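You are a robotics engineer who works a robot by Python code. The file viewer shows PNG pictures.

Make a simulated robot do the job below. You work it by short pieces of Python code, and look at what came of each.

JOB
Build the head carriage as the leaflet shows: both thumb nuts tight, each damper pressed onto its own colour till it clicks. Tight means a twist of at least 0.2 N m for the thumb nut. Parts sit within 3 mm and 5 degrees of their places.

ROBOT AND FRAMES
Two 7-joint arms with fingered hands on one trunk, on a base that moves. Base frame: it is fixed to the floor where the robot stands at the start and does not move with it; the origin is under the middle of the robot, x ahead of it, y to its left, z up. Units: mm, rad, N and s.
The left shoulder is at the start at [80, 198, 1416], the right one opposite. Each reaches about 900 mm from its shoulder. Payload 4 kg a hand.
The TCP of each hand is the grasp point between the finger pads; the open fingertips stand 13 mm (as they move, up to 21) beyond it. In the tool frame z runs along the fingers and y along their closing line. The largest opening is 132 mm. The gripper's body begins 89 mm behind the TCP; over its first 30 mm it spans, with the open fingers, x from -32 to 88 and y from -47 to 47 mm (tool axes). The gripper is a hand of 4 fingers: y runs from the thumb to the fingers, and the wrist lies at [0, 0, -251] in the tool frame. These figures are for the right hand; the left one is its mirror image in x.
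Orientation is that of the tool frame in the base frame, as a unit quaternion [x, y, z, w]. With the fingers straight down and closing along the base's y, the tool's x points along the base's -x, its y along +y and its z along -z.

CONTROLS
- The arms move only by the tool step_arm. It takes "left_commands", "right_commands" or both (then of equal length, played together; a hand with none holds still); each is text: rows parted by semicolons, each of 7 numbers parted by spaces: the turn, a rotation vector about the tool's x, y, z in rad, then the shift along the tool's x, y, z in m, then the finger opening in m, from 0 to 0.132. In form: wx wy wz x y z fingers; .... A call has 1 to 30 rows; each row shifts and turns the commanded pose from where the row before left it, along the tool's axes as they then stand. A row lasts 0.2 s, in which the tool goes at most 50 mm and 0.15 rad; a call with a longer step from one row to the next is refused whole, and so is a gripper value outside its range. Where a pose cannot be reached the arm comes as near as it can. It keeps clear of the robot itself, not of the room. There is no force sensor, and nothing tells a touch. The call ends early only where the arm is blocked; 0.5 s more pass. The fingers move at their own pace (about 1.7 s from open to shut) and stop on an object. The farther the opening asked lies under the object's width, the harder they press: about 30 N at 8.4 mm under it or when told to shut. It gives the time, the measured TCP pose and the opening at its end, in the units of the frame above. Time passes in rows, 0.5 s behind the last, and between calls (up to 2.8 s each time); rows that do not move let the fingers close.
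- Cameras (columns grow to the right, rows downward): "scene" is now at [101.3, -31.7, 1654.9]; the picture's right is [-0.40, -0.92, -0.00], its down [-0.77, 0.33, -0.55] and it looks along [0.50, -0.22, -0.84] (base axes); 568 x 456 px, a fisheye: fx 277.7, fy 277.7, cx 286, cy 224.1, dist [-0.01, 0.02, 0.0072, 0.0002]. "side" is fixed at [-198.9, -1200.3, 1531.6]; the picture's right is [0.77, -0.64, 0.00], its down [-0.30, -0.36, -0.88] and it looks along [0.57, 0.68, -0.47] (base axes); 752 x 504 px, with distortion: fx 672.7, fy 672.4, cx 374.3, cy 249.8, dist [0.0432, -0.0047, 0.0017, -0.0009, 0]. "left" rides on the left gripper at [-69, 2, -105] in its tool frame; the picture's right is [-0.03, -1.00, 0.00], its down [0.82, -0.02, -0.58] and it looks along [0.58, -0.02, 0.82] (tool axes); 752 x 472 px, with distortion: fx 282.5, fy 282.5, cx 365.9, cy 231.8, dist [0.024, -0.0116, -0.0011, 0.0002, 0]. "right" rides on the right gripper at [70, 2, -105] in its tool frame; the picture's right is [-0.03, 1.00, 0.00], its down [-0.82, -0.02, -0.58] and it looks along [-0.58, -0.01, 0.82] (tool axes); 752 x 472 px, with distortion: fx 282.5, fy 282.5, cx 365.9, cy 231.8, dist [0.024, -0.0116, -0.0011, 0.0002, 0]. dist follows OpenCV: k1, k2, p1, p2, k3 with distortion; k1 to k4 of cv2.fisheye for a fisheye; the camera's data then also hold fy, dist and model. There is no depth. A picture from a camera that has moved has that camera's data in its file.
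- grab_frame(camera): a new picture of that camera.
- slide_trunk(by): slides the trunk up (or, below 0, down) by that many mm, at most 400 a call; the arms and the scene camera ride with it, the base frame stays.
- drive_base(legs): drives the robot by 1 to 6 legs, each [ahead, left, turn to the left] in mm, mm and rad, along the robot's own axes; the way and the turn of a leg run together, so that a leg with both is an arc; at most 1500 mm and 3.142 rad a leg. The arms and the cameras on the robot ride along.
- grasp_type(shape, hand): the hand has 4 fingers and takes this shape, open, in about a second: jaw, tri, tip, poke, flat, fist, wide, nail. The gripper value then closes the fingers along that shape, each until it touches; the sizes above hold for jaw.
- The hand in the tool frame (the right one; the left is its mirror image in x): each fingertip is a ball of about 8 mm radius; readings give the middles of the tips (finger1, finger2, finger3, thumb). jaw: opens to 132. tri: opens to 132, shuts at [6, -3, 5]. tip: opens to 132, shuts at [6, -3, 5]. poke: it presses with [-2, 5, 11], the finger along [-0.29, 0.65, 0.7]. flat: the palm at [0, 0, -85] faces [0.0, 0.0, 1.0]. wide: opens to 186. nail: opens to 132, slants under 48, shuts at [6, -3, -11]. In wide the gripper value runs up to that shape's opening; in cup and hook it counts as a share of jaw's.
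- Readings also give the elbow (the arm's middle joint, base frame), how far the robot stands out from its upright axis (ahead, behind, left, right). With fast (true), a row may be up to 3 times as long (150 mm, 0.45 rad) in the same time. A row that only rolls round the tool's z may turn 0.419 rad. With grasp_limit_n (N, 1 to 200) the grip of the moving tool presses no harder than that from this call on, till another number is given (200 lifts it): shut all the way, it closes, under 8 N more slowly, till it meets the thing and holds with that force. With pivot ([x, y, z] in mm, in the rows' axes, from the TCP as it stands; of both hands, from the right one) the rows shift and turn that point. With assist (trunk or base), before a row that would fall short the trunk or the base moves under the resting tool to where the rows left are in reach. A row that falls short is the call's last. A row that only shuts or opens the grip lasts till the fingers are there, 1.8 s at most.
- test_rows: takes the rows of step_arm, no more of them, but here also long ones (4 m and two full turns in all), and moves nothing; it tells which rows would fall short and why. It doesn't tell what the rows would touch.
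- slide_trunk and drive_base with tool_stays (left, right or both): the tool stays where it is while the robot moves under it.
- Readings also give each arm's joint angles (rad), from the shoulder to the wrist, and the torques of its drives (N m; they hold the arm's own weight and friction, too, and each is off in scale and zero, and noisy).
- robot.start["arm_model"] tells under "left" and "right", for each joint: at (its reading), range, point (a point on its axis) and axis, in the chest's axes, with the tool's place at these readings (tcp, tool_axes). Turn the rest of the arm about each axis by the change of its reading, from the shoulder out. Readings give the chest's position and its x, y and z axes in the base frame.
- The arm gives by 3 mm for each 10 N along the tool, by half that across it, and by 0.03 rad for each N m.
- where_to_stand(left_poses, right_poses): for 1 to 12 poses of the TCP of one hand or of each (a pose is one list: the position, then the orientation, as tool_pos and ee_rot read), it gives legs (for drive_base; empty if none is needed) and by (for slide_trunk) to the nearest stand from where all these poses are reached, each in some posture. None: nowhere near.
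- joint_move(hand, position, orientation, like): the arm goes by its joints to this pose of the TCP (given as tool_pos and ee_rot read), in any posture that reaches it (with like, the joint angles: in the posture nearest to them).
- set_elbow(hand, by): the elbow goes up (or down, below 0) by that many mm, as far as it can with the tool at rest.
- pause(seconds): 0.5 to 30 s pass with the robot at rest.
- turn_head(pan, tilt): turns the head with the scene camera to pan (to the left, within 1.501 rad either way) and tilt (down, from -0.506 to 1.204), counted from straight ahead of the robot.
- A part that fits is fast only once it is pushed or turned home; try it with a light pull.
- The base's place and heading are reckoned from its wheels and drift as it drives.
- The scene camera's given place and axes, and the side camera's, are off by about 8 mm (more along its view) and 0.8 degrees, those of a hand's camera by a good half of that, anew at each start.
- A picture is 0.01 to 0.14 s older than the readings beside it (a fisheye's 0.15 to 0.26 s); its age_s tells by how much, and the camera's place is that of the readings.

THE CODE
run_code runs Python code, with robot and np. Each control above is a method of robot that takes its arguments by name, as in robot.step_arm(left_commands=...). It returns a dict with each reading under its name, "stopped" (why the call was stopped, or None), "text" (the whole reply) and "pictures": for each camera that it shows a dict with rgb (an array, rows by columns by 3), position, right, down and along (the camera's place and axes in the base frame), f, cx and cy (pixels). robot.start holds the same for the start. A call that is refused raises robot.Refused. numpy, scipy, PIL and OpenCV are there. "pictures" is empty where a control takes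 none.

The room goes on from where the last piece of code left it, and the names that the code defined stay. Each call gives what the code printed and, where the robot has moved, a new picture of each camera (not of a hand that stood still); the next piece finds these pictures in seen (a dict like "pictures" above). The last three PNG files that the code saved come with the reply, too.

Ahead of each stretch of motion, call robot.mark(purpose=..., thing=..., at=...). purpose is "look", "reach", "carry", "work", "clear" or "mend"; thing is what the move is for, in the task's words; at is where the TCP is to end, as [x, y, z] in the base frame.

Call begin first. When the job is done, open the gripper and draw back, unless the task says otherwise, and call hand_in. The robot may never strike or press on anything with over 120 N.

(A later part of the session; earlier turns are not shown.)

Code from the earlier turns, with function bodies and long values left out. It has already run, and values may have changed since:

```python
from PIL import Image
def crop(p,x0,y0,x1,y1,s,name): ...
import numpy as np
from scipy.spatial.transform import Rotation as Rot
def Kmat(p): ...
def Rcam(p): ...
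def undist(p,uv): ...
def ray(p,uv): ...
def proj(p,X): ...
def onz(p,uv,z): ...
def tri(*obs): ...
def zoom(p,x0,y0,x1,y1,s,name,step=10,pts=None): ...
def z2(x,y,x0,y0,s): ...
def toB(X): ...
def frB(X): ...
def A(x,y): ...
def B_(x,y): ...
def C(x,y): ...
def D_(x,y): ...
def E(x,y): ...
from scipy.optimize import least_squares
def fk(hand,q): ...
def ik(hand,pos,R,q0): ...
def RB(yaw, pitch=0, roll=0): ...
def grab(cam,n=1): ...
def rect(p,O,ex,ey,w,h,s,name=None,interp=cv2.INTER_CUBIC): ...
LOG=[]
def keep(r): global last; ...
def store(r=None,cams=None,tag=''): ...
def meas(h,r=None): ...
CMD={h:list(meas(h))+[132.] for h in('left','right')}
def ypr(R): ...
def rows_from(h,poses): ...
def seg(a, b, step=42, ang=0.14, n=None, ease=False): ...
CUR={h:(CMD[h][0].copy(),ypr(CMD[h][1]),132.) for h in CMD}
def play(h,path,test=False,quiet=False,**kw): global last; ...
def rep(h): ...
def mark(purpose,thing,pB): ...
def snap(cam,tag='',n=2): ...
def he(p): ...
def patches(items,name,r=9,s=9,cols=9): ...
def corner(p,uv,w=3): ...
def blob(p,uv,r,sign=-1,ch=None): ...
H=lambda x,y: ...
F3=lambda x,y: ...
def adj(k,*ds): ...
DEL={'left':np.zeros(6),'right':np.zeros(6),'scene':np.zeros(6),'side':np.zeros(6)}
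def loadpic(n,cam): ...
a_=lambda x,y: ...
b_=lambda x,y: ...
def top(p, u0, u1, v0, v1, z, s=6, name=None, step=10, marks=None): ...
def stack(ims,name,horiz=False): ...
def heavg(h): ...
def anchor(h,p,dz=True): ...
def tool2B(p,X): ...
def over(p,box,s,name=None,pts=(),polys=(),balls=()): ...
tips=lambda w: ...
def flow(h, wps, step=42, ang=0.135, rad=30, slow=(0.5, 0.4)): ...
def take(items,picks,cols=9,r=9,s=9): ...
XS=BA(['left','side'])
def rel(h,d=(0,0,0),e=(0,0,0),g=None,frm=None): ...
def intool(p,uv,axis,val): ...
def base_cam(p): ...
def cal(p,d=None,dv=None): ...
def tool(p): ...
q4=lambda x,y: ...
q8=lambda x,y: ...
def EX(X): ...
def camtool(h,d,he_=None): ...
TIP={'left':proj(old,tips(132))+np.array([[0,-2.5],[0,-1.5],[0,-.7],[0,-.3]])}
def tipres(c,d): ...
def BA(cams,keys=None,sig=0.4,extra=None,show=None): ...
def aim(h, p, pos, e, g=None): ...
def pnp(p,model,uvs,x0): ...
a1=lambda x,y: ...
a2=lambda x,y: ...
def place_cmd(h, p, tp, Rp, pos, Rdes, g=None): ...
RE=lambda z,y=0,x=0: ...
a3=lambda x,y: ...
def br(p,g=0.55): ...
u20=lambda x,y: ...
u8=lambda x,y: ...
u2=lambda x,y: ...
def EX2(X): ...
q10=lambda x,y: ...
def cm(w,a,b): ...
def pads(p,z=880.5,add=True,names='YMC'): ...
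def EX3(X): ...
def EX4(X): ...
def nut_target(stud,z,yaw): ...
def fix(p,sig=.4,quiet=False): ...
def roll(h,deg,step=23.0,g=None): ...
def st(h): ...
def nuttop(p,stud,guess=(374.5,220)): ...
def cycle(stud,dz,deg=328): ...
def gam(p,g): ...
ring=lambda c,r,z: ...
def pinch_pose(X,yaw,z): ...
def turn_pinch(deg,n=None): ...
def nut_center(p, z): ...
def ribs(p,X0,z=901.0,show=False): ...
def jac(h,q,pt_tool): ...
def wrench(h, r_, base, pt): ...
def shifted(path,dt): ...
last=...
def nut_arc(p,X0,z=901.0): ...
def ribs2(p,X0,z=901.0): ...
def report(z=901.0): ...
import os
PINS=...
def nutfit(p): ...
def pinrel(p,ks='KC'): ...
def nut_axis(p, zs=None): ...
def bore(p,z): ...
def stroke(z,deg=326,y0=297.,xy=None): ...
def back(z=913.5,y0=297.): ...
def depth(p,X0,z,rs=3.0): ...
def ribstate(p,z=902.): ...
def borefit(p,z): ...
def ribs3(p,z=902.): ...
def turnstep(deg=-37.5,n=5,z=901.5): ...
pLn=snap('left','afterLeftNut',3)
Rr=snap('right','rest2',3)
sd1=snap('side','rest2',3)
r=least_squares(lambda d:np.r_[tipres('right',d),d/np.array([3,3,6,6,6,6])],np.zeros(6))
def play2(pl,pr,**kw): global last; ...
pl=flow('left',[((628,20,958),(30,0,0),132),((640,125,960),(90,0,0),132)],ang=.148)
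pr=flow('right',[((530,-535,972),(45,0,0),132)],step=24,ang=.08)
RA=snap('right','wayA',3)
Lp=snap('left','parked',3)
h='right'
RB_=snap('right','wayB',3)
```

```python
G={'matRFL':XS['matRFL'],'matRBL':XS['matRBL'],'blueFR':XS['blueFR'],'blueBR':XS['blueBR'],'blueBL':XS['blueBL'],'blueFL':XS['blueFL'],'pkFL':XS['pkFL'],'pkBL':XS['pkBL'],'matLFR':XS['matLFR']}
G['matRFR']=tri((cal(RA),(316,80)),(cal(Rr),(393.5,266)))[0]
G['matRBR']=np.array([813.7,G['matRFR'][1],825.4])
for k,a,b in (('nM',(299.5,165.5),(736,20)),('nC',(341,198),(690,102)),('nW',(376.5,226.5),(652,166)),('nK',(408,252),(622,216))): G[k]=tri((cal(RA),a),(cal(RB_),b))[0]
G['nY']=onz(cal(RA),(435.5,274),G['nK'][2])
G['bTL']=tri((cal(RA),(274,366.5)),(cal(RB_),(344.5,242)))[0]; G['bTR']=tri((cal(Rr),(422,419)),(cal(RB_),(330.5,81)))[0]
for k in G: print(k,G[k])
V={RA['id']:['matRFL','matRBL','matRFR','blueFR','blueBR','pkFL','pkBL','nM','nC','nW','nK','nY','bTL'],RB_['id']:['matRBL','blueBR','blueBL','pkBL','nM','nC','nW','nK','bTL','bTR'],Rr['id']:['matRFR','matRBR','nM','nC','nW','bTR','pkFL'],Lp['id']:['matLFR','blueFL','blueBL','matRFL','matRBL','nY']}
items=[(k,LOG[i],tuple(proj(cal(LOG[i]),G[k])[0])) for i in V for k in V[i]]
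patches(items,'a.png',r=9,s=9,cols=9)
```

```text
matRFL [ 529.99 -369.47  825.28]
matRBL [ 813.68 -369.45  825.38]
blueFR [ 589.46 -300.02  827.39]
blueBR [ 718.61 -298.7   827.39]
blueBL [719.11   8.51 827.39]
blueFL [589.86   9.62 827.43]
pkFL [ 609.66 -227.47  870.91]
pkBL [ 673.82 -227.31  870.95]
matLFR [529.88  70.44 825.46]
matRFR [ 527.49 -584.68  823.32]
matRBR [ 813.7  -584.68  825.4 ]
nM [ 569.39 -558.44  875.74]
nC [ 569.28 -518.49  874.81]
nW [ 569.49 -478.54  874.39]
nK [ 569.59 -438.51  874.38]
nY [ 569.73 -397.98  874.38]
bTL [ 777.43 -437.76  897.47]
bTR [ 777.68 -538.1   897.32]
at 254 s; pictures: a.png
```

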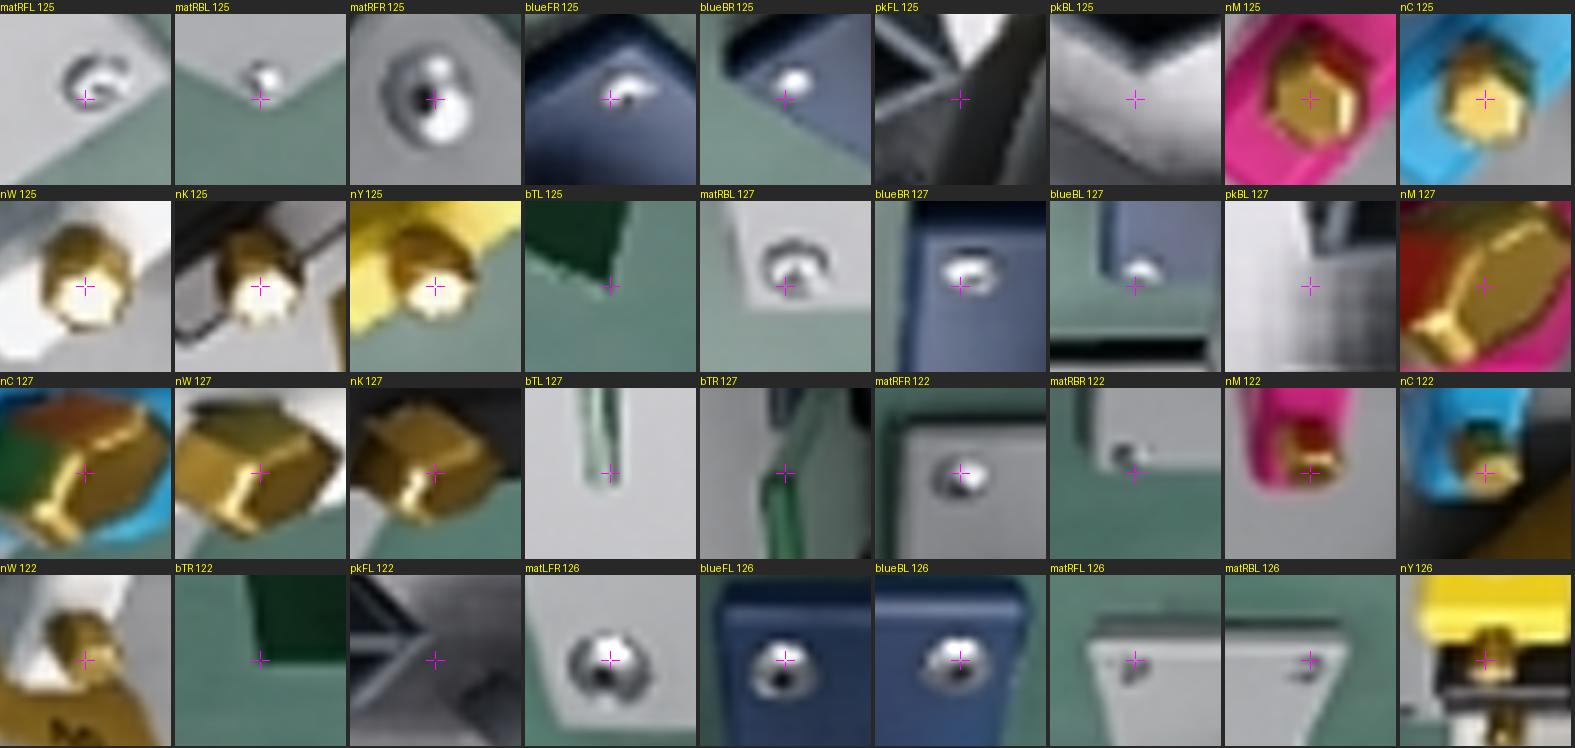

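```python
take(items,{0:(97,83),1:(262,81),2:(426,97),3:(627,91),4:(793,84),5:(958,79),6:(1141,77),7:(1306,107),8:(1485,108),9:(88,297),10:(264,295),11:(438,292),12:(608,288),13:(794,270),14:(969,272),15:(1140,272),16:(1313,257),17:(1516,285),18:(112,478),19:(288,485),20:(457,484),21:(603,487),22:(777,481),23:(959,478),24:(1127,456),25:(1313,470),26:(1490,477),27:(93,665),28:(257,663),29:(432,636),30:(609,668),31:(785,670),32:(958,665),33:(1131,668),34:(1306,669),35:(1494,668)})
heavg('right')
for p in LOG:
    if p['cam']=='right': p.pop('bc',None)
import time; t0=time.time()
def EX5(X):
    e=list(EX4(X)); e+=[(X['matRFR'][2]-X['matRFL'][2])/.3,(X['bTL'][2]-X['bTR'][2])/.3]
    ns=['nY','nK','nW','nC','nM']; e+=[(X[a][2]-X[b][2])/.2 for a,b in zip(ns,ns[1:])]; return e
XS2=BA(['right'],extra=EX5,show=['mat','blue','n','b','pk','pin','stud','post']); print(time.time()-t0)
```

```text
right 6 [  69.51    1.31 -104.2 ] [0.92 0.99 0.88]
right [ 4.7  -1.17  2.28 -6.33  0.29 -4.23] +- [0.44 0.35 0.39 1.54 1.86 1.53] tip [-0.59 -0.77  0.98 -0.73 -0.12  0.53  0.26  0.61]
rms 0.21 view rms [0.34 0.5  0.4  0.72 0.51 0.76] [('pkBL', 0, [-0.5, -0.9])]
   matLBR [813.59  70.17 825.67] [0.33 0.26 0.34]
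   matLBL [813.28 273.69 825.71] [0.42 0.68 0.44]
   matLFL [529.78 273.54 825.61] [0.33 0.6  0.41]
   nutR [735.83 130.11 839.13] [0.25 0.29 0.38]
   blueBL [718.86   8.58 827.89] [0.29 0.28 0.37]
   studL [641.55 -29.42 896.7 ] [0.18 0.29 0.31]
   studR [ 641.52 -185.94  896.64] [0.24 0.31 0.35]
   pkFRi [ 612.71 -276.32  857.82] [0.38 0.85 1.3 ]
   blueFL [589.71   9.05 827.94] [0.27 0.39 0.37]
   blueFR [ 589.11 -299.78  827.95] [0.36 0.45 0.41]
   blueBR [ 718.32 -298.98  827.71] [0.39 0.51 0.4 ]
   matRFL [ 529.41 -370.06  825.59] [0.39 0.55 0.38]
   matRBL [ 813.45 -370.35  825.7 ] [0.41 0.5  0.39]
   nutL [736.72 223.38 840.  ] [0.28 0.54 0.42]
   matLFR [529.77  70.08 825.72] [0.3  0.39 0.36]
   postR_ft [ 691.17 -162.15  896.54] [0.27 0.23 0.58]
   postR_bt [ 700.   -162.13  896.82] [0.29 0.23 0.56]
   postR_fi [ 691.34 -153.39  856.84] [0.25 0.24 0.57]
   postR_fo [ 691.54 -162.21  856.94] [0.29 0.25 0.67]
   pkFL [ 609.25 -227.88  869.88] [0.24 0.28 0.44]
   pkBL [ 673.81 -227.82  869.91] [0.26 0.3  0.43]
   pinK [641.55 -67.59 887.08] [0.34 0.58 0.94]
   pinC [641.53 -87.61 886.73] [0.33 0.44 0.9 ]
   matRFR [ 528.88 -584.97  825.59] [0.55 0.48 0.47]
   nM [ 570.66 -558.04  876.64] [0.49 0.4  0.48]
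   nC [ 570.66 -518.1   876.49] [0.45 0.38 0.46]
   nW [ 570.5  -478.12  876.44] [0.42 0.38 0.45]
   nK [ 570.49 -438.32  876.34] [0.41 0.42 0.45]
   nY [ 571.02 -397.78  876.19] [0.49 0.66 0.47]
   bTL [ 778.43 -437.91  900.19] [0.5  0.57 0.61]
   bTR [ 778.43 -537.88  900.28] [0.53 0.44 0.64]
0.977344274520874
at 254 s; pictures: none, as the robot has not moved
```

```python
XS=XS2
for z in (894,896,898,900): print(z,[np.round(onz(cal(RB_),uv,z),1).tolist() for uv in ((337.3,131.5),(354.5,130.5),(343.7,212),(357.5,211.5))])
def box(u0,u1,v0,v1,z0,z1):
    P_=lambda a,b,c:[(u0,u1)[a],(v0,v1)[b],(z0,z1)[c]]
    return [[P_(0,0,0),P_(0,1,0),P_(0,1,1),P_(0,0,1)],[P_(1,0,0),P_(1,1,0),P_(1,1,1),P_(1,0,1)],[P_(0,0,1),P_(1,0,1)],[P_(0,1,1),P_(1,1,1)],[P_(0,0,0),P_(1,0,0)],[P_(0,1,0),P_(1,1,0)]]
polys=box(777.6,779.4,-537.9,-437.9,826,900.2)+box(768.5,777.6,-516,-460,884,897)
a=over(gam(RA,.6),(195,265,305,375),7,polys=polys); b=over(gam(Rr,.6),(405,360,495,430),8,polys=polys); c_=over(gam(sd1,.6),(525,300,590,385),8,polys=polys)
stack([a,b,c_],'a.png',horiz=True)
```

```text
894 [[777.3, -512.0, 894.0], [767.6, -512.4, 894.0], [777.4, -459.1, 894.0], [768.1, -459.3, 894.0]]
896 [[777.1, -512.6, 896.0], [767.5, -513.0, 896.0], [777.2, -460.3, 896.0], [768.0, -460.5, 896.0]]
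898 [[776.9, -513.2, 898.0], [767.4, -513.5, 898.0], [777.0, -461.5, 898.0], [767.9, -461.7, 898.0]]
900 [[776.6, -513.8, 900.0], [767.3, -514.1, 900.0], [776.7, -462.8, 900.0], [767.8, -463.0, 900.0]]
at 254 s; pictures: none, as the robot has not moved
```

View /tmp/a.png

```text
The path /tmp/a.png does not exist. Please provide a valid path.
```

```python
print(os.getcwd()); stack([a,b,c_],'board1.png',horiz=True)
```

```text
/workdir/runs/start0
at 254 s; pictures: none, as the robot has not moved
```

```python
a=over(gam(RA,.6),(195,265,305,375),6,polys=polys); b=over(gam(Rr,.6),(405,360,495,430),7,polys=polys); c_=over(gam(sd1,.6),(525,300,590,385),7,polys=polys)
stack([a,b,c_],'a.png',horiz=True)
```

```text
at 254 s; pictures: a.png
```

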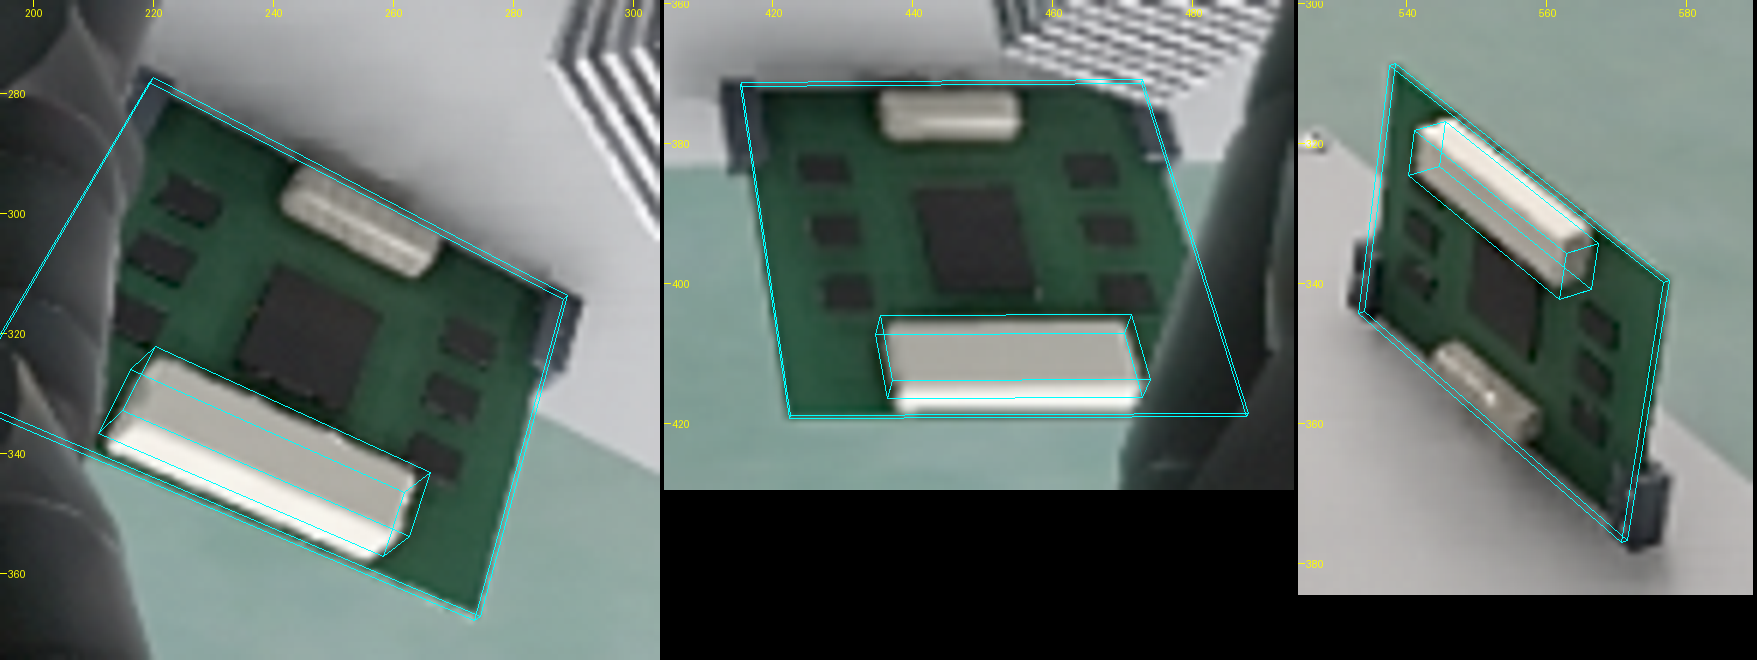

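```python
anchor(h,RB_)
gp=np.array([773.6,-487.9,896.5])
mark('reach','board',gp)
path=flow(h,[((772,-488,935),(90,0,0),30),(gp,(90,0,0),30)],step=14,rad=10)
print(len(path))
play(h,path); pb0=snap('right','boardOpen',3); print(tool(pb0)[0])
over(pb0,(250,20,490,330),3,'a.png',polys=box(777.6,779.4,-537.9,-437.9,825.2,900.2)+box(768,777.6,-514,-462,885,899))
```

```text
anchor shift [ 0.75  0.2  -0.46] [-0.1   0.17  0.04]
6
t 255.7 right pos [ 772.72 -486.73  896.9 ] ypr [89.84 -0.16 -0.02] err [-0.88  1.17  0.4 ] rot [-0.02  0.16 -0.16] w 42.8 
   q [0.276, 0.44, 0.41, 0.744, 2.51, 1.943, -0.904] tq [0.17, 14.91, 14.44, 8.16, 0.01, 0.05, 0.01]
[ 772.92 -487.43  896.71]
at 256 s; pictures: scene, right, side, a.png
```

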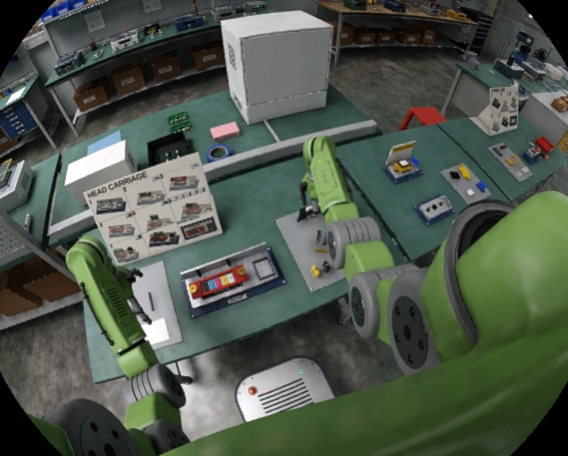

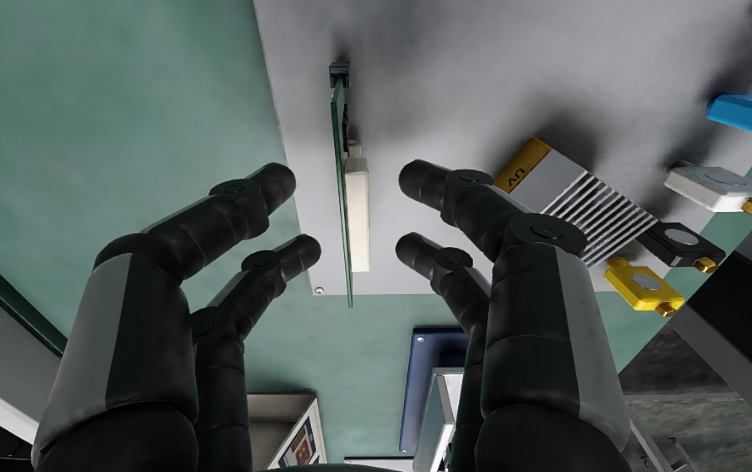

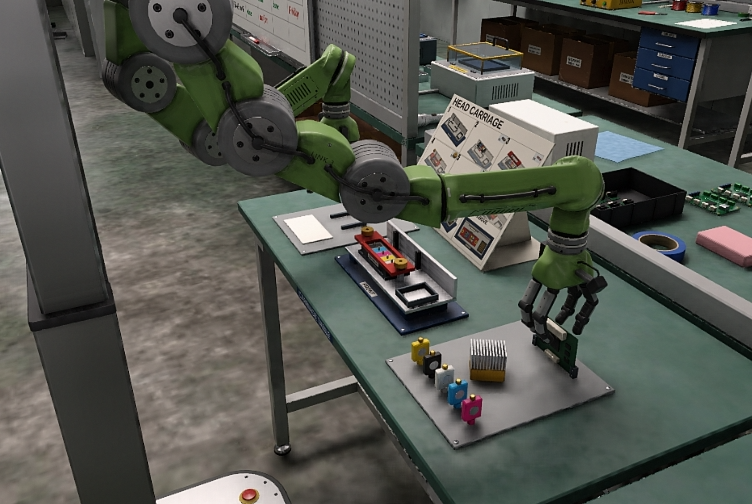

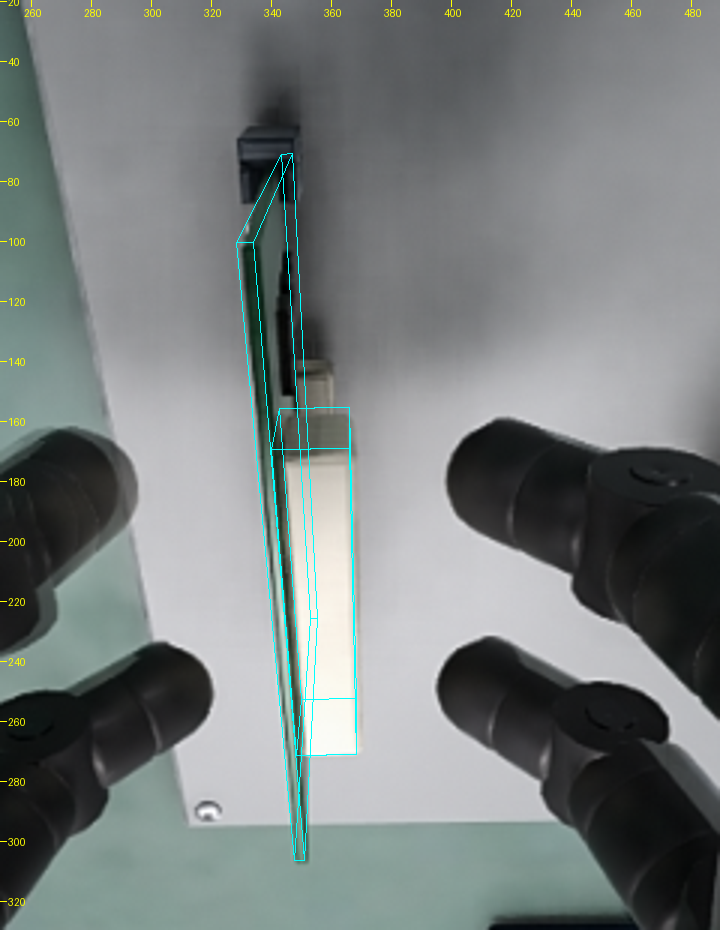

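```python
s=rel(h,g=0)
play(h,[s,s,s],quiet=True); st(h); pb1_=snap('right','boardGrip',3)
T=np.array(last['right_fingertips'])
if T[0,1]-T[3,1]>14:
    mark('carry','board',CUR[h][0]+[0,0,45])
    play(h,seg(CUR[h],rel(h,(0,0,8)),n=2)+seg(rel(h,(0,0,8)),rel(h,(0,0,45)),n=3),quiet=True); st(h); pb2_=snap('right','boardUp',3)
    stack([over(q,(290,30,430,330),3) for q in (pb1_,pb2_)],'a.png',horiz=True)
```

```text
t 257.7 pos [ 774.27 -487.87  896.1 ] dz -0.4 yawerr 0.25 j7 -0.908 tq [0.11, 15.41, 14.17, 7.16, 0.05, 0.53, 0.11] w 12.5 
   tips [[17.4, 11.8, 3.6], [-17.6, 11.3, 2.4], [-17.9, -10.2, 2.2], [17.7, -8.7, 4.0]]
t 259.2 pos [ 772.05 -485.77  942.7 ] dz 1.2 yawerr 0.16 j7 -1.004 tq [-0.15, 15.45, 14.6, 7.46, 0.05, -0.11, 0.03] w 13.1 
   tips [[17.4, 11.8, 3.6], [-18.1, 11.0, 3.2], [-17.9, -10.2, 2.2], [17.7, -8.7, 4.0]]
at 259 s; pictures: scene, right, side, a.png
```

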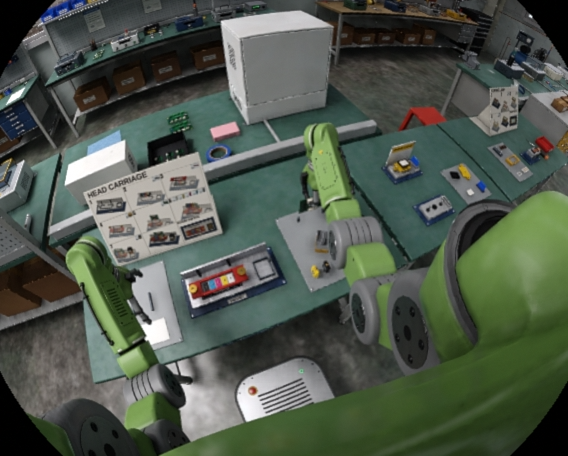

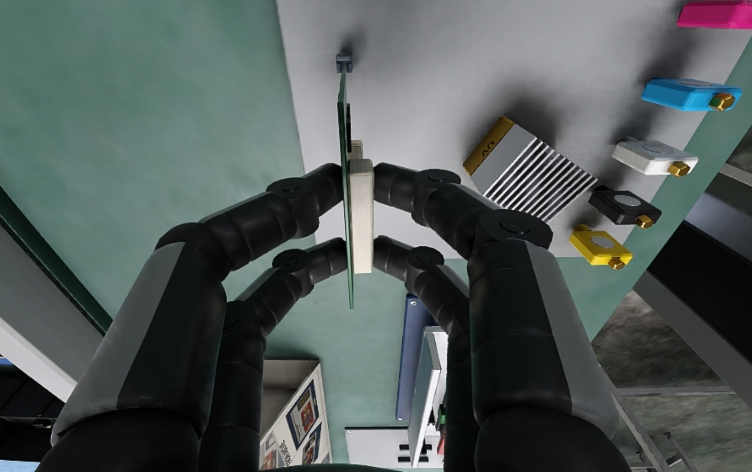

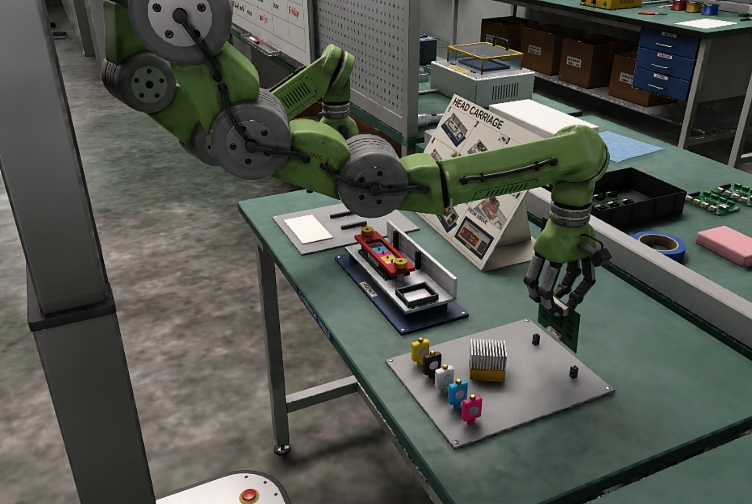

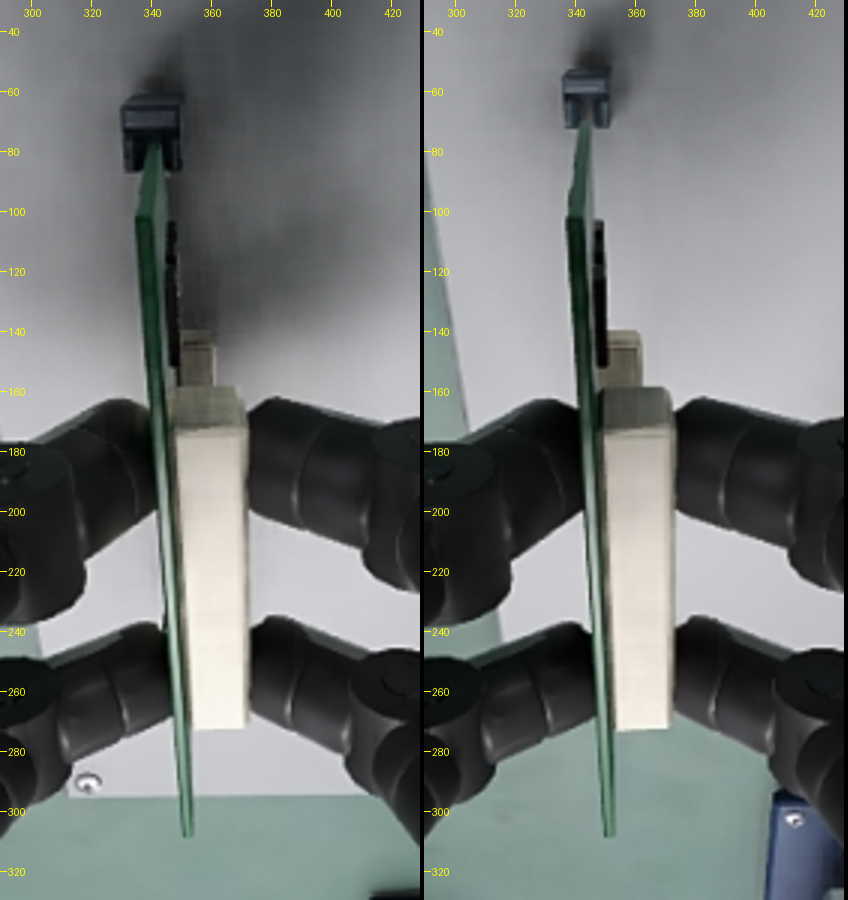

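```python
it=[('TR',pb2_,(340,101.5)),('TL',pb2_,(351,308)),('BR',pb2_,(343,70)),('cTR',pb2_,(372,173)),('cTL',pb2_,(372,272)),('TR0',pb1_,(338,101.5)),('TL0',pb1_,(352,308)),('TRo',pb0,(332,101)),('TLo',pb0,(350,307))]
patches([(a,gam(p,.7)|{'id':p['id']},uv) for a,p,uv in it],'a.png',r=10,s=12,cols=5)
over(gam(snap('side','boardUp',3),.6),(520,270,600,385),8,'b.png')
```

```text
at 259 s; pictures: a.png, b.png
```

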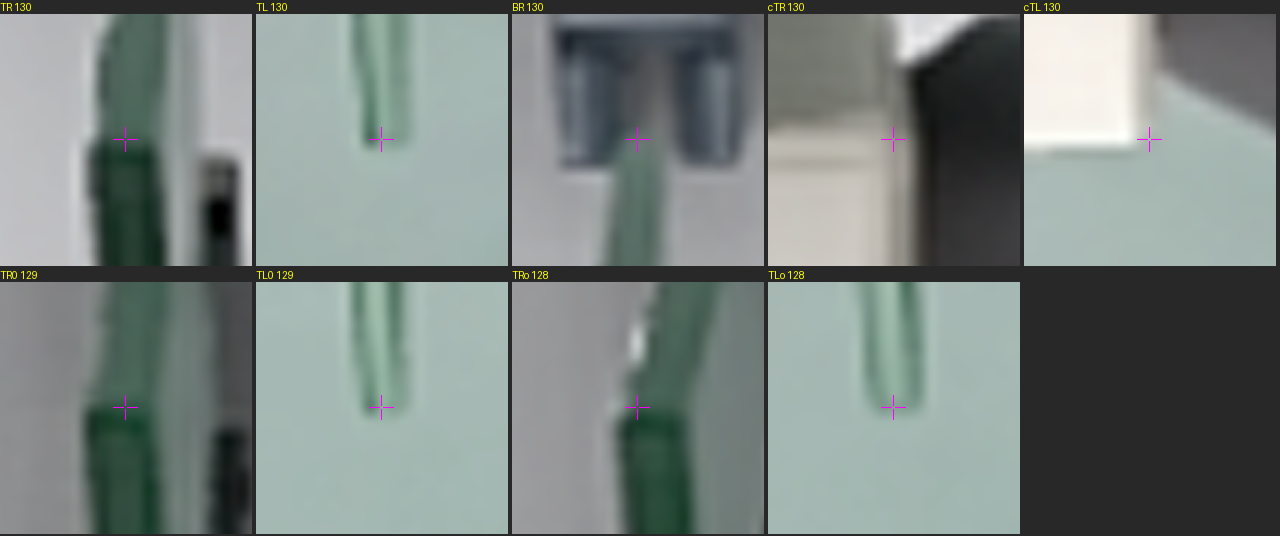

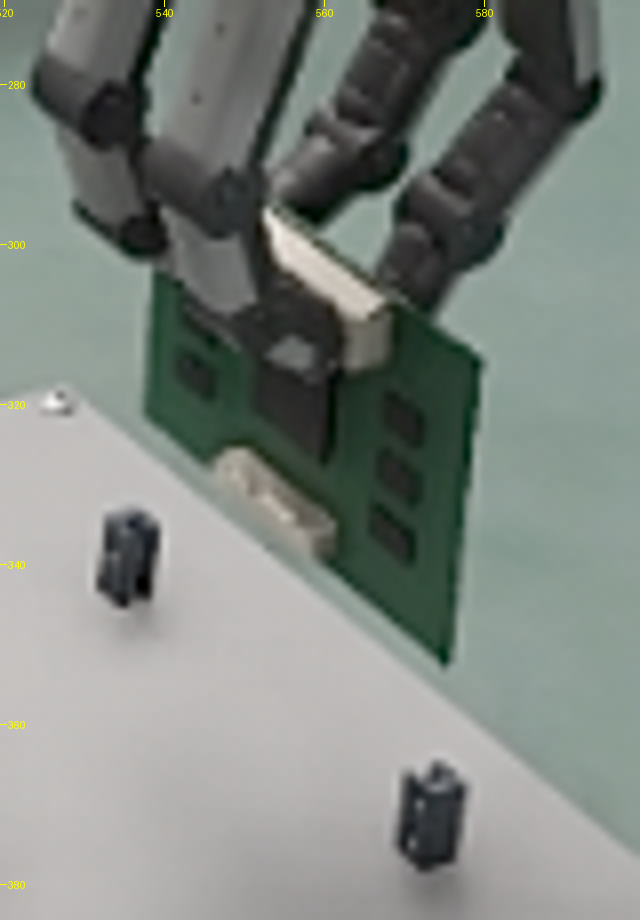

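```python
sdU=LOG[-1]
BM=np.array([[0,-50,0],[0,50,0],[0,-50,-75]],float)
def boardpose(p,uvs,x0=None,side=None):
    c=cal(p); t,R=tool(p)
    def f(x):
        Rm=Rot.from_euler('ZYX',x[3:],degrees=True).as_matrix(); e=((proj(c,BM@Rm.T+x[:3])-np.array(uvs))/.3).ravel()
        return np.r_[e,x[5]/.5,(x[2]-t[2]-3.8)/.7]
    r=least_squares(f,np.r_[t+[5,0,3.8],0,0,0]); Rm=Rot.from_euler('ZYX',r.x[3:],degrees=True).as_matrix()
    print('pose',r.x,'res',r.fun.round(1),'rel tool',(r.x[:3]-t),ypr(R),'corners',(BM@Rm.T+r.x[:3]).round(1).tolist(),'BL',(Rm@[0,50,-75]+r.x[:3]).round(1)); return r.x[:3],Rm
tb,Rbd=boardpose(pb2_,[(339.7,101.8),(351.4,308.8),(343,69.4)])
print(proj(cal(sdU),np.array([[0,-50,0],[0,-50,-75],[0,50,-75]])@Rbd.T+tb),'seen (579.7,314.5),(575.2,353),(537.6,321)')
t,R=tool(pb2_); bT=(R.T@(tb-t),R.T@Rbd); print(bT)
print('rack',onz(cal(pb2_),(343.8,56),846),onz(cal(pb0),(339,66),846))
```

```text
pose [ 775.26 -486.55  948.04   -0.79   -3.03   -0.6 ] res [ 0.  -0.1 -0.  -0.7  0.   0.6 -1.2  2.6] rel tool [ 3.56 -0.49  5.59] [90.08 -0.    0.  ] corners [[774.5, -536.5, 948.6], [776.0, -436.6, 947.5], [778.5, -537.4, 873.7]] BL [ 779.9 -437.4  872.6]
[[578.65 314.4 ]
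 [574.75 353.09]
 [536.86 321.77]] seen (579.7,314.5),(575.2,353),(537.6,321)
(array([ 0.5 , -3.56, -5.59]), array([[ 0.02, -1.  , -0.01],
       [-1.  , -0.02,  0.05],
       [-0.05,  0.01, -1.  ]]))
rack [ 779.6  -541.44  846.  ] [ 779.85 -542.13  846.  ]
at 259 s; pictures: none, as the robot has not moved
```

```python
cands=[]
for p in LOG:
    if p['cam']=='left' and 'r' in p:
        c=cal(p)
        for nm,X in (('L',[696,-58,897]),('R',[696,-158,897])):
            d=np.array(X)-c['position']
            if d@c['along']<=0: continue
            uv=proj(c,X)[0]
            if 15<uv[0]<737 and 12<uv[1]<150 or (15<uv[0]<737 and 290<uv[0]<460 and uv[1]<460 and p['r']['left_gripper_width']>60): cands.append((round(np.linalg.norm(d)),round(np.degrees(np.arctan2(np.hypot(*d[:2]),-d[2]))),nm,p['id'],np.round(uv)))
for c_ in sorted(cands,key=lambda c:c[0])[:40]: print(c_)
```

```text
(96, 32, 'R', 12, array([173.,  90.]))
(101, 28, 'R', 30, array([195.,  50.]))
(105, 2, 'L', 91, array([374.,  39.]))
(107, 1, 'L', 99, array([375.,  36.]))
(108, 2, 'L', 97, array([376.,  38.]))
(108, 2, 'L', 101, array([374.,  35.]))
(108, 2, 'L', 103, array([378.,  38.]))
(110, 27, 'R', 11, array([203.,  79.]))
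(111, 24, 'R', 29, array([221.,  52.]))
(112, 20, 'R', 75, array([239.,  30.]))
(112, 20, 'R', 76, array([239.,  30.]))
(112, 20, 'R', 77, array([239.,  30.]))
(112, 18, 'L', 90, array([271.,  75.]))
(113, 18, 'L', 89, array([272.,  75.]))
(114, 22, 'R', 63, array([231.,  45.]))
(115, 25, 'R', 60, array([527.,  38.]))
(117, 24, 'R', 64, array([227.,  74.]))
(118, 28, 'R', 59, array([539.,  61.]))
(118, 27, 'R', 65, array([221.,  97.]))
(118, 26, 'L', 113, array([522.,  70.]))
(119, 22, 'R', 27, array([233.,  48.]))
(119, 27, 'R', 66, array([216.,  84.]))
(120, 16, 'L', 98, array([279.,  73.]))
(120, 16, 'L', 100, array([279.,  74.]))
(120, 16, 'L', 102, array([280.,  72.]))
(120, 16, 'L', 104, array([282.,  70.]))
(121, 17, 'L', 96, array([275.,  72.]))
(122, 18, 'L', 116, array([473.,  26.]))
(123, 19, 'L', 118, array([489.,  14.]))
(124, 19, 'L', 119, array([490.,  16.]))
(125, 22, 'L', 115, array([493.,  52.]))
(131, 23, 'L', 114, array([508.,  41.]))
(132, 25, 'R', 58, array([518.,  62.]))
(132, 22, 'L', 88, array([256., 104.]))
(145, 18, 'R', 26, array([262.,  44.]))
(179, 50, 'R', 116, array([730.,  80.]))
(191, 51, 'R', 114, array([701., 144.]))
(204, 14, 'L', 0, array([381., 120.]))
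(248, 37, 'R', 0, array([375., 239.]))
(302, 58, 'L', 126, array([422., 342.]))
at 259 s; pictures: none, as the robot has not moved
```

```python
ims=[top(gam(LOG[i],.45),686,706,-70,-46,896.8,s=18,step=5) for i in (91,99,103,98)]
ims2=[top(gam(LOG[i],.45),686,706,-170,-146,896.8,s=18,step=5) for i in (26,27,75,60)]
stack(ims,'t1.png',horiz=True); stack(ims2,'t2.png',horiz=True)
stack([Image.open('t1.png'),Image.open('t2.png')],'a.png'); os.remove('t1.png'); os.remove('t2.png')
```

```text
at 259 s; pictures: a.png
```

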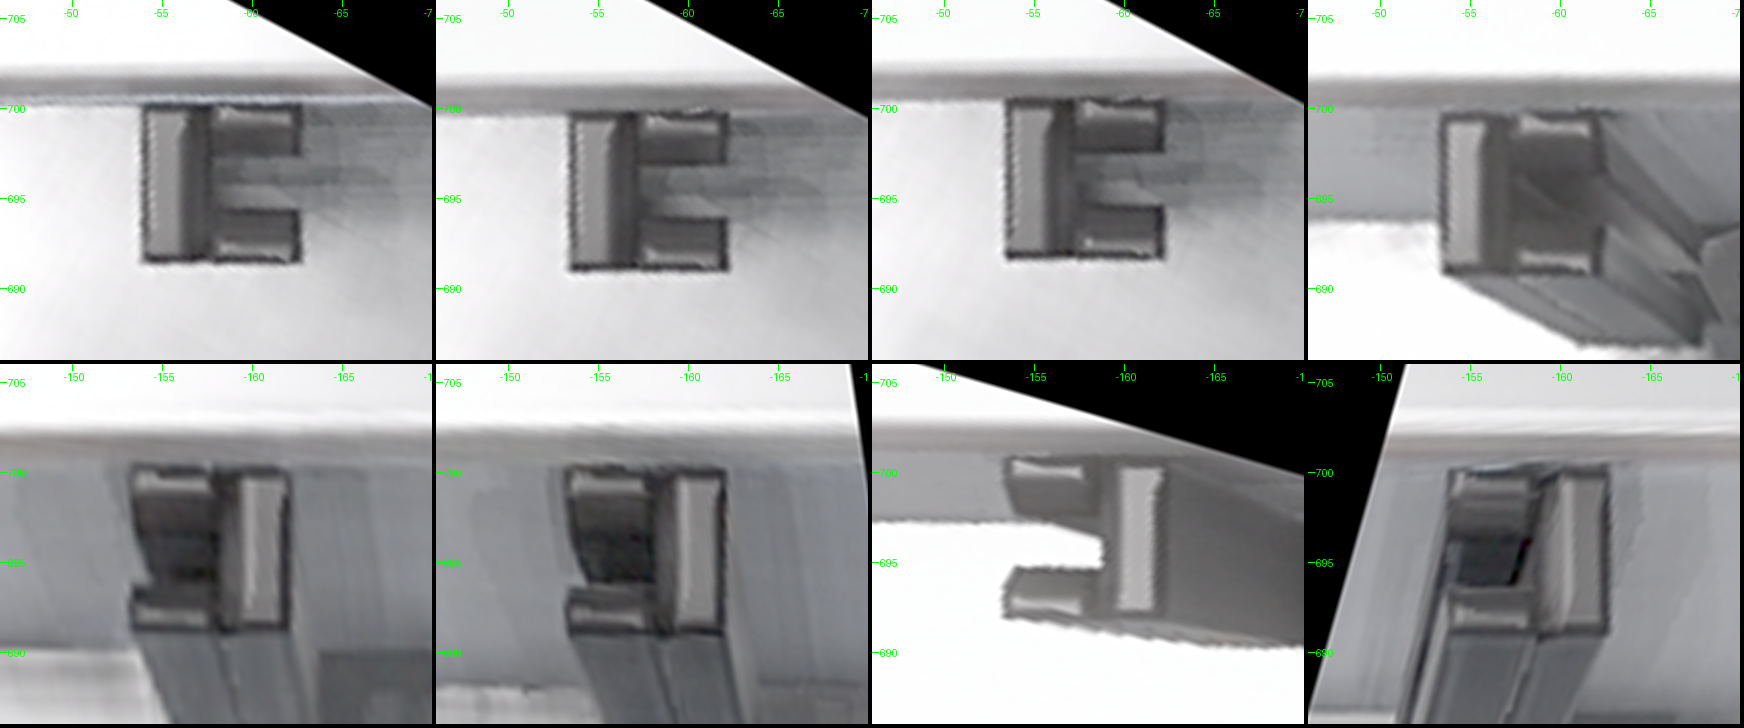

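```python
slot=np.array([695.8,-107.8,897.])
Rbd2=Rot.from_euler('ZYX',[-0.79,-3.03,-0.3],degrees=True).as_matrix()
tg=place_cmd(h,pb2_,tb,Rbd2,slot+[0,0,75+6],np.eye(3)); print(tg)
mark('carry','board',tg[0]-[0,0,45.5])
path=flow(h,[((765,-455,990),tg[1]*.2+np.array([90,0,0])*.8,0),((tg[0][0]+3,tg[0][1]-25,990),tg[1],0),tg],rad=35,step=40)
print(len(path)); play(h,path)
pb3_=snap('right','boardOver',3); Lb=snap('left','boardOver',3); sdb2=snap('side','boardOver',3)
def bpoly(p):
    t,R=tool(p); o=t+R@bT[0]; Rm=R@bT[1]; return [[list(Rm@np.array(x)+o) for x in poly] for poly in box(-.9,.9,-50,50,-75,0)]
posts=box(691.3,700.2,-162.2,-153.4,857,896.8)+box(691.3,700.2,-62.3,-53.4,857,896.8)
a=over(gam(pb3_,.6),(300,30,420,320),4,polys=bpoly(pb3_)+posts); b=over(gam(Lb,.6),(380,280,470,440),7,polys=bpoly(pb3_)+posts)
stack([a,b],'a.png',horiz=True)
```

```text
(array([ 693.84, -109.17,  971.65]), array([90.79, -3.03,  0.3 ]), 0)
12
t 262.6 right pos [ 692.06 -107.5   972.  ] ypr [90.73 -3.12  0.06] err [-1.78  1.67  0.35] rot [-0.24  0.09 -0.06] w 13.0 
   q [-0.489, 0.255, 0.651, 0.948, 2.236, 2.436, -0.452] tq [0.17, 13.42, 14.99, 7.71, 0.03, 0.08, 0.04]
at 263 s; pictures: scene, right, side, a.png
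```

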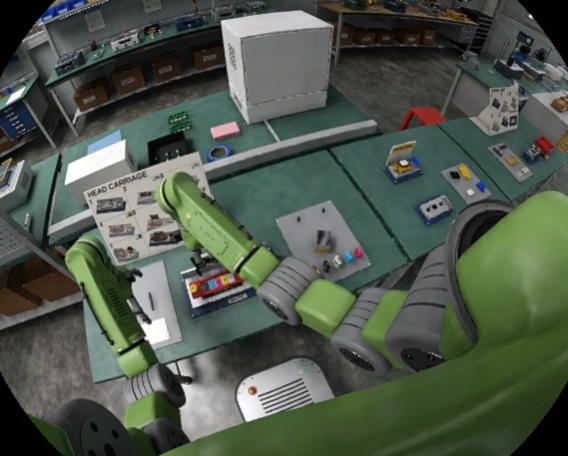

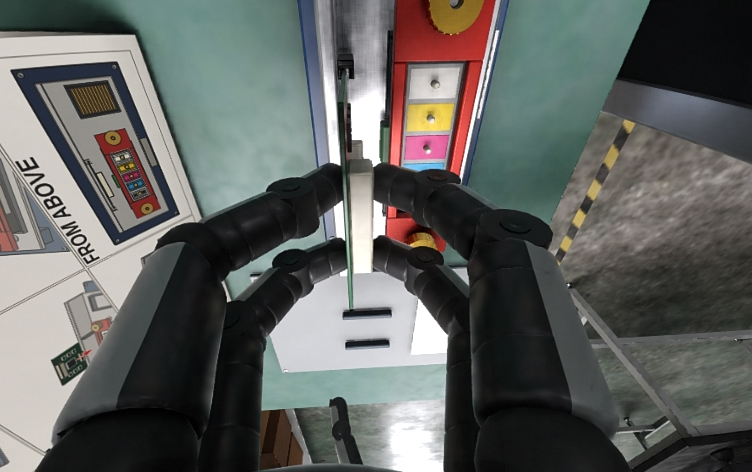

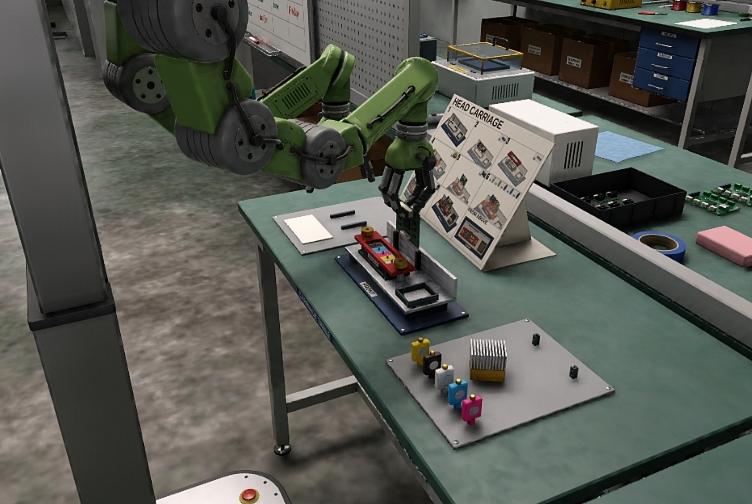

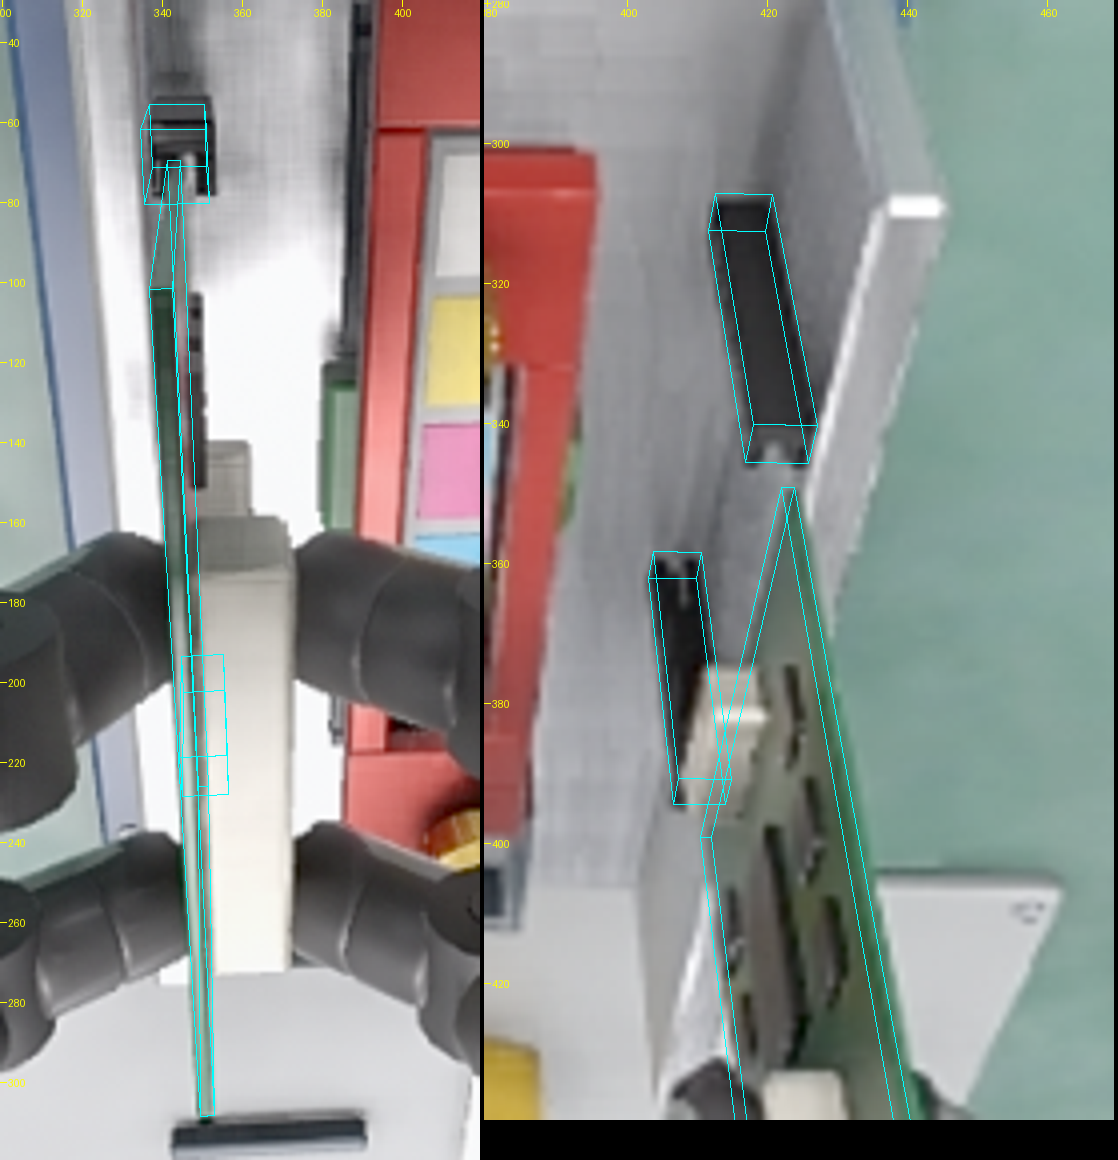

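```python
for k,v in zip('KCMYW',(-67.8,-87.8,-107.8,-127.8,-147.8)): PINS[k]=[641.5,v,887.3]; XS['pin'+k]=np.array(PINS[k])
a=over(gam(pb3_,.45),(328,48,362,88),20,polys=[[[691.3,-162.2,896.8],[700.2,-162.2,896.8],[700.2,-153.4,896.8],[691.3,-153.4,896.8]]])
b=over(gam(Lb,.45),(408,330,436,362),24,polys=[[[691.3,-62.3,896.8],[700.2,-62.3,896.8],[700.2,-53.4,896.8],[691.3,-53.4,896.8]]])
stack([a,b],'a.png',horiz=True)
items=[('pin'+k,pb3_,tuple(proj(cal(pb3_),PINS[k])[0])) for k in 'WYM']; patches(items,'b.png',r=9,s=12,cols=5)
print(np.round(bpoly(pb3_)[0],1))
```

```text
[[ 694.9 -159.3  903.2]
 [ 695.   -59.3  902.4]
 [ 695.1  -58.7  977.4]
 [ 695.  -158.7  978.2]]
at 263 s; pictures: a.png, b.png
```

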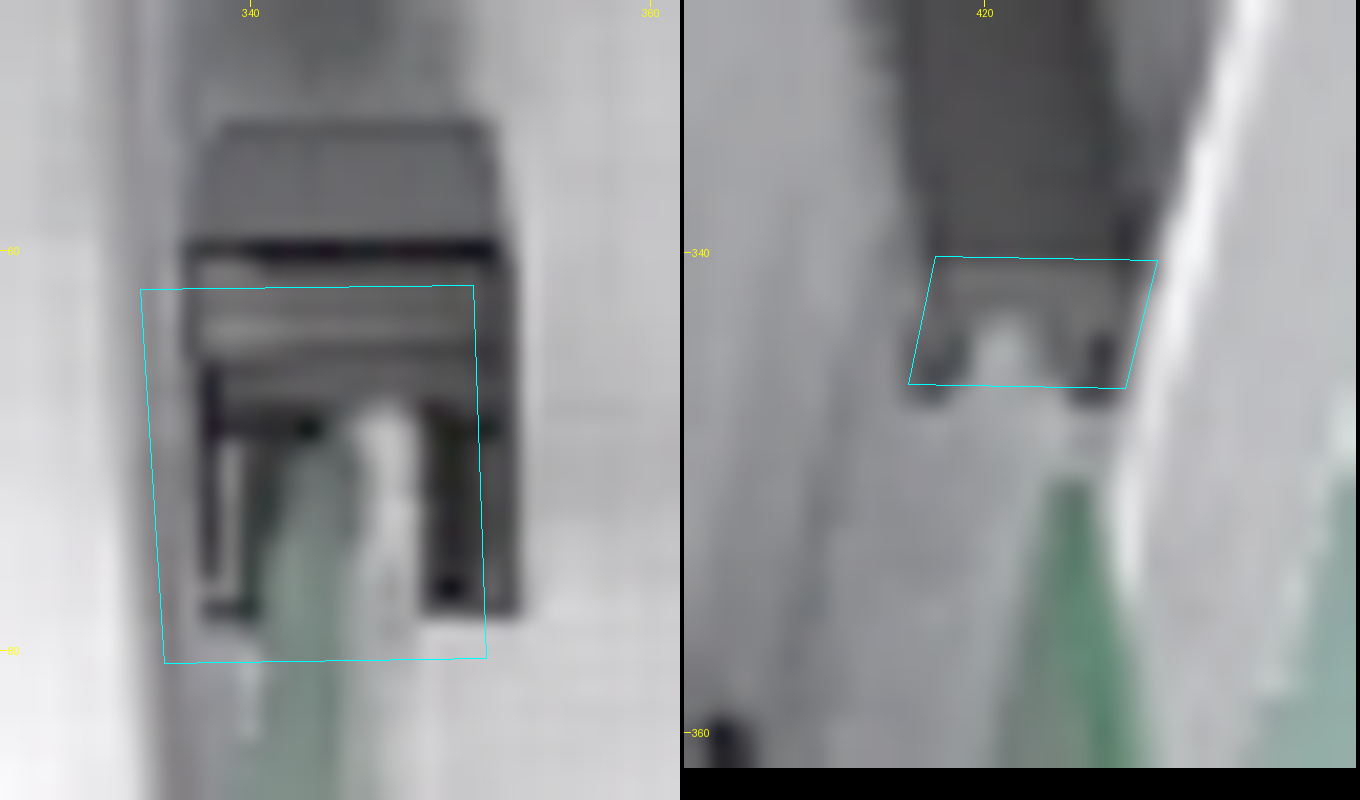

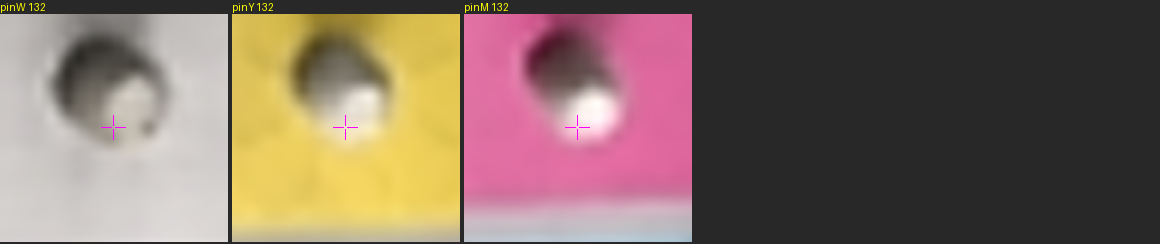

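```python
baseR=np.array(last['right_joint torques'])
def frc(pt=(0,0,0)):
    w,s_,R=wrench('right',last,baseR,pt); print('   F chest',np.round(w[:3],1),'err',np.round(meas('right')[0]-CUR['right'][0],1)); return w[:3]
a=rel(h,(-1.1,0.5,-2)); b=rel(h,(-1.1,0.5,-15))
mark('carry','board',b[0]-[0,0,30.5])
play(h,[a]+seg(a,b,n=3),quiet=True); st(h); F=frc((0,0,60))
pb4_=snap('right','boardIn',3); Lb2=snap('left','boardIn',3)
stack([over(gam(pb4_,.45),(322,40,368,110),11),over(gam(Lb2,.45),(400,310,440,380),11)],'a.png',horiz=True)
```

```text
t 263.7 pos [ 690.72 -107.14  957.7 ] dz 1.0 yawerr 0.10 j7 -0.41 tq [-0.13, 13.61, 14.83, 7.91, 0.07, 0.06, 0.07] w 13.0 
   tips [[17.4, 11.8, 3.6], [-18.1, 11.0, 3.2], [-17.9, -10.2, 2.2], [19.5, -8.8, 4.2]]
   F chest [ 0.3  0.4 -0.2] err [-2.   1.5  1. ]
at 264 s; pictures: scene, right, side, a.png
```

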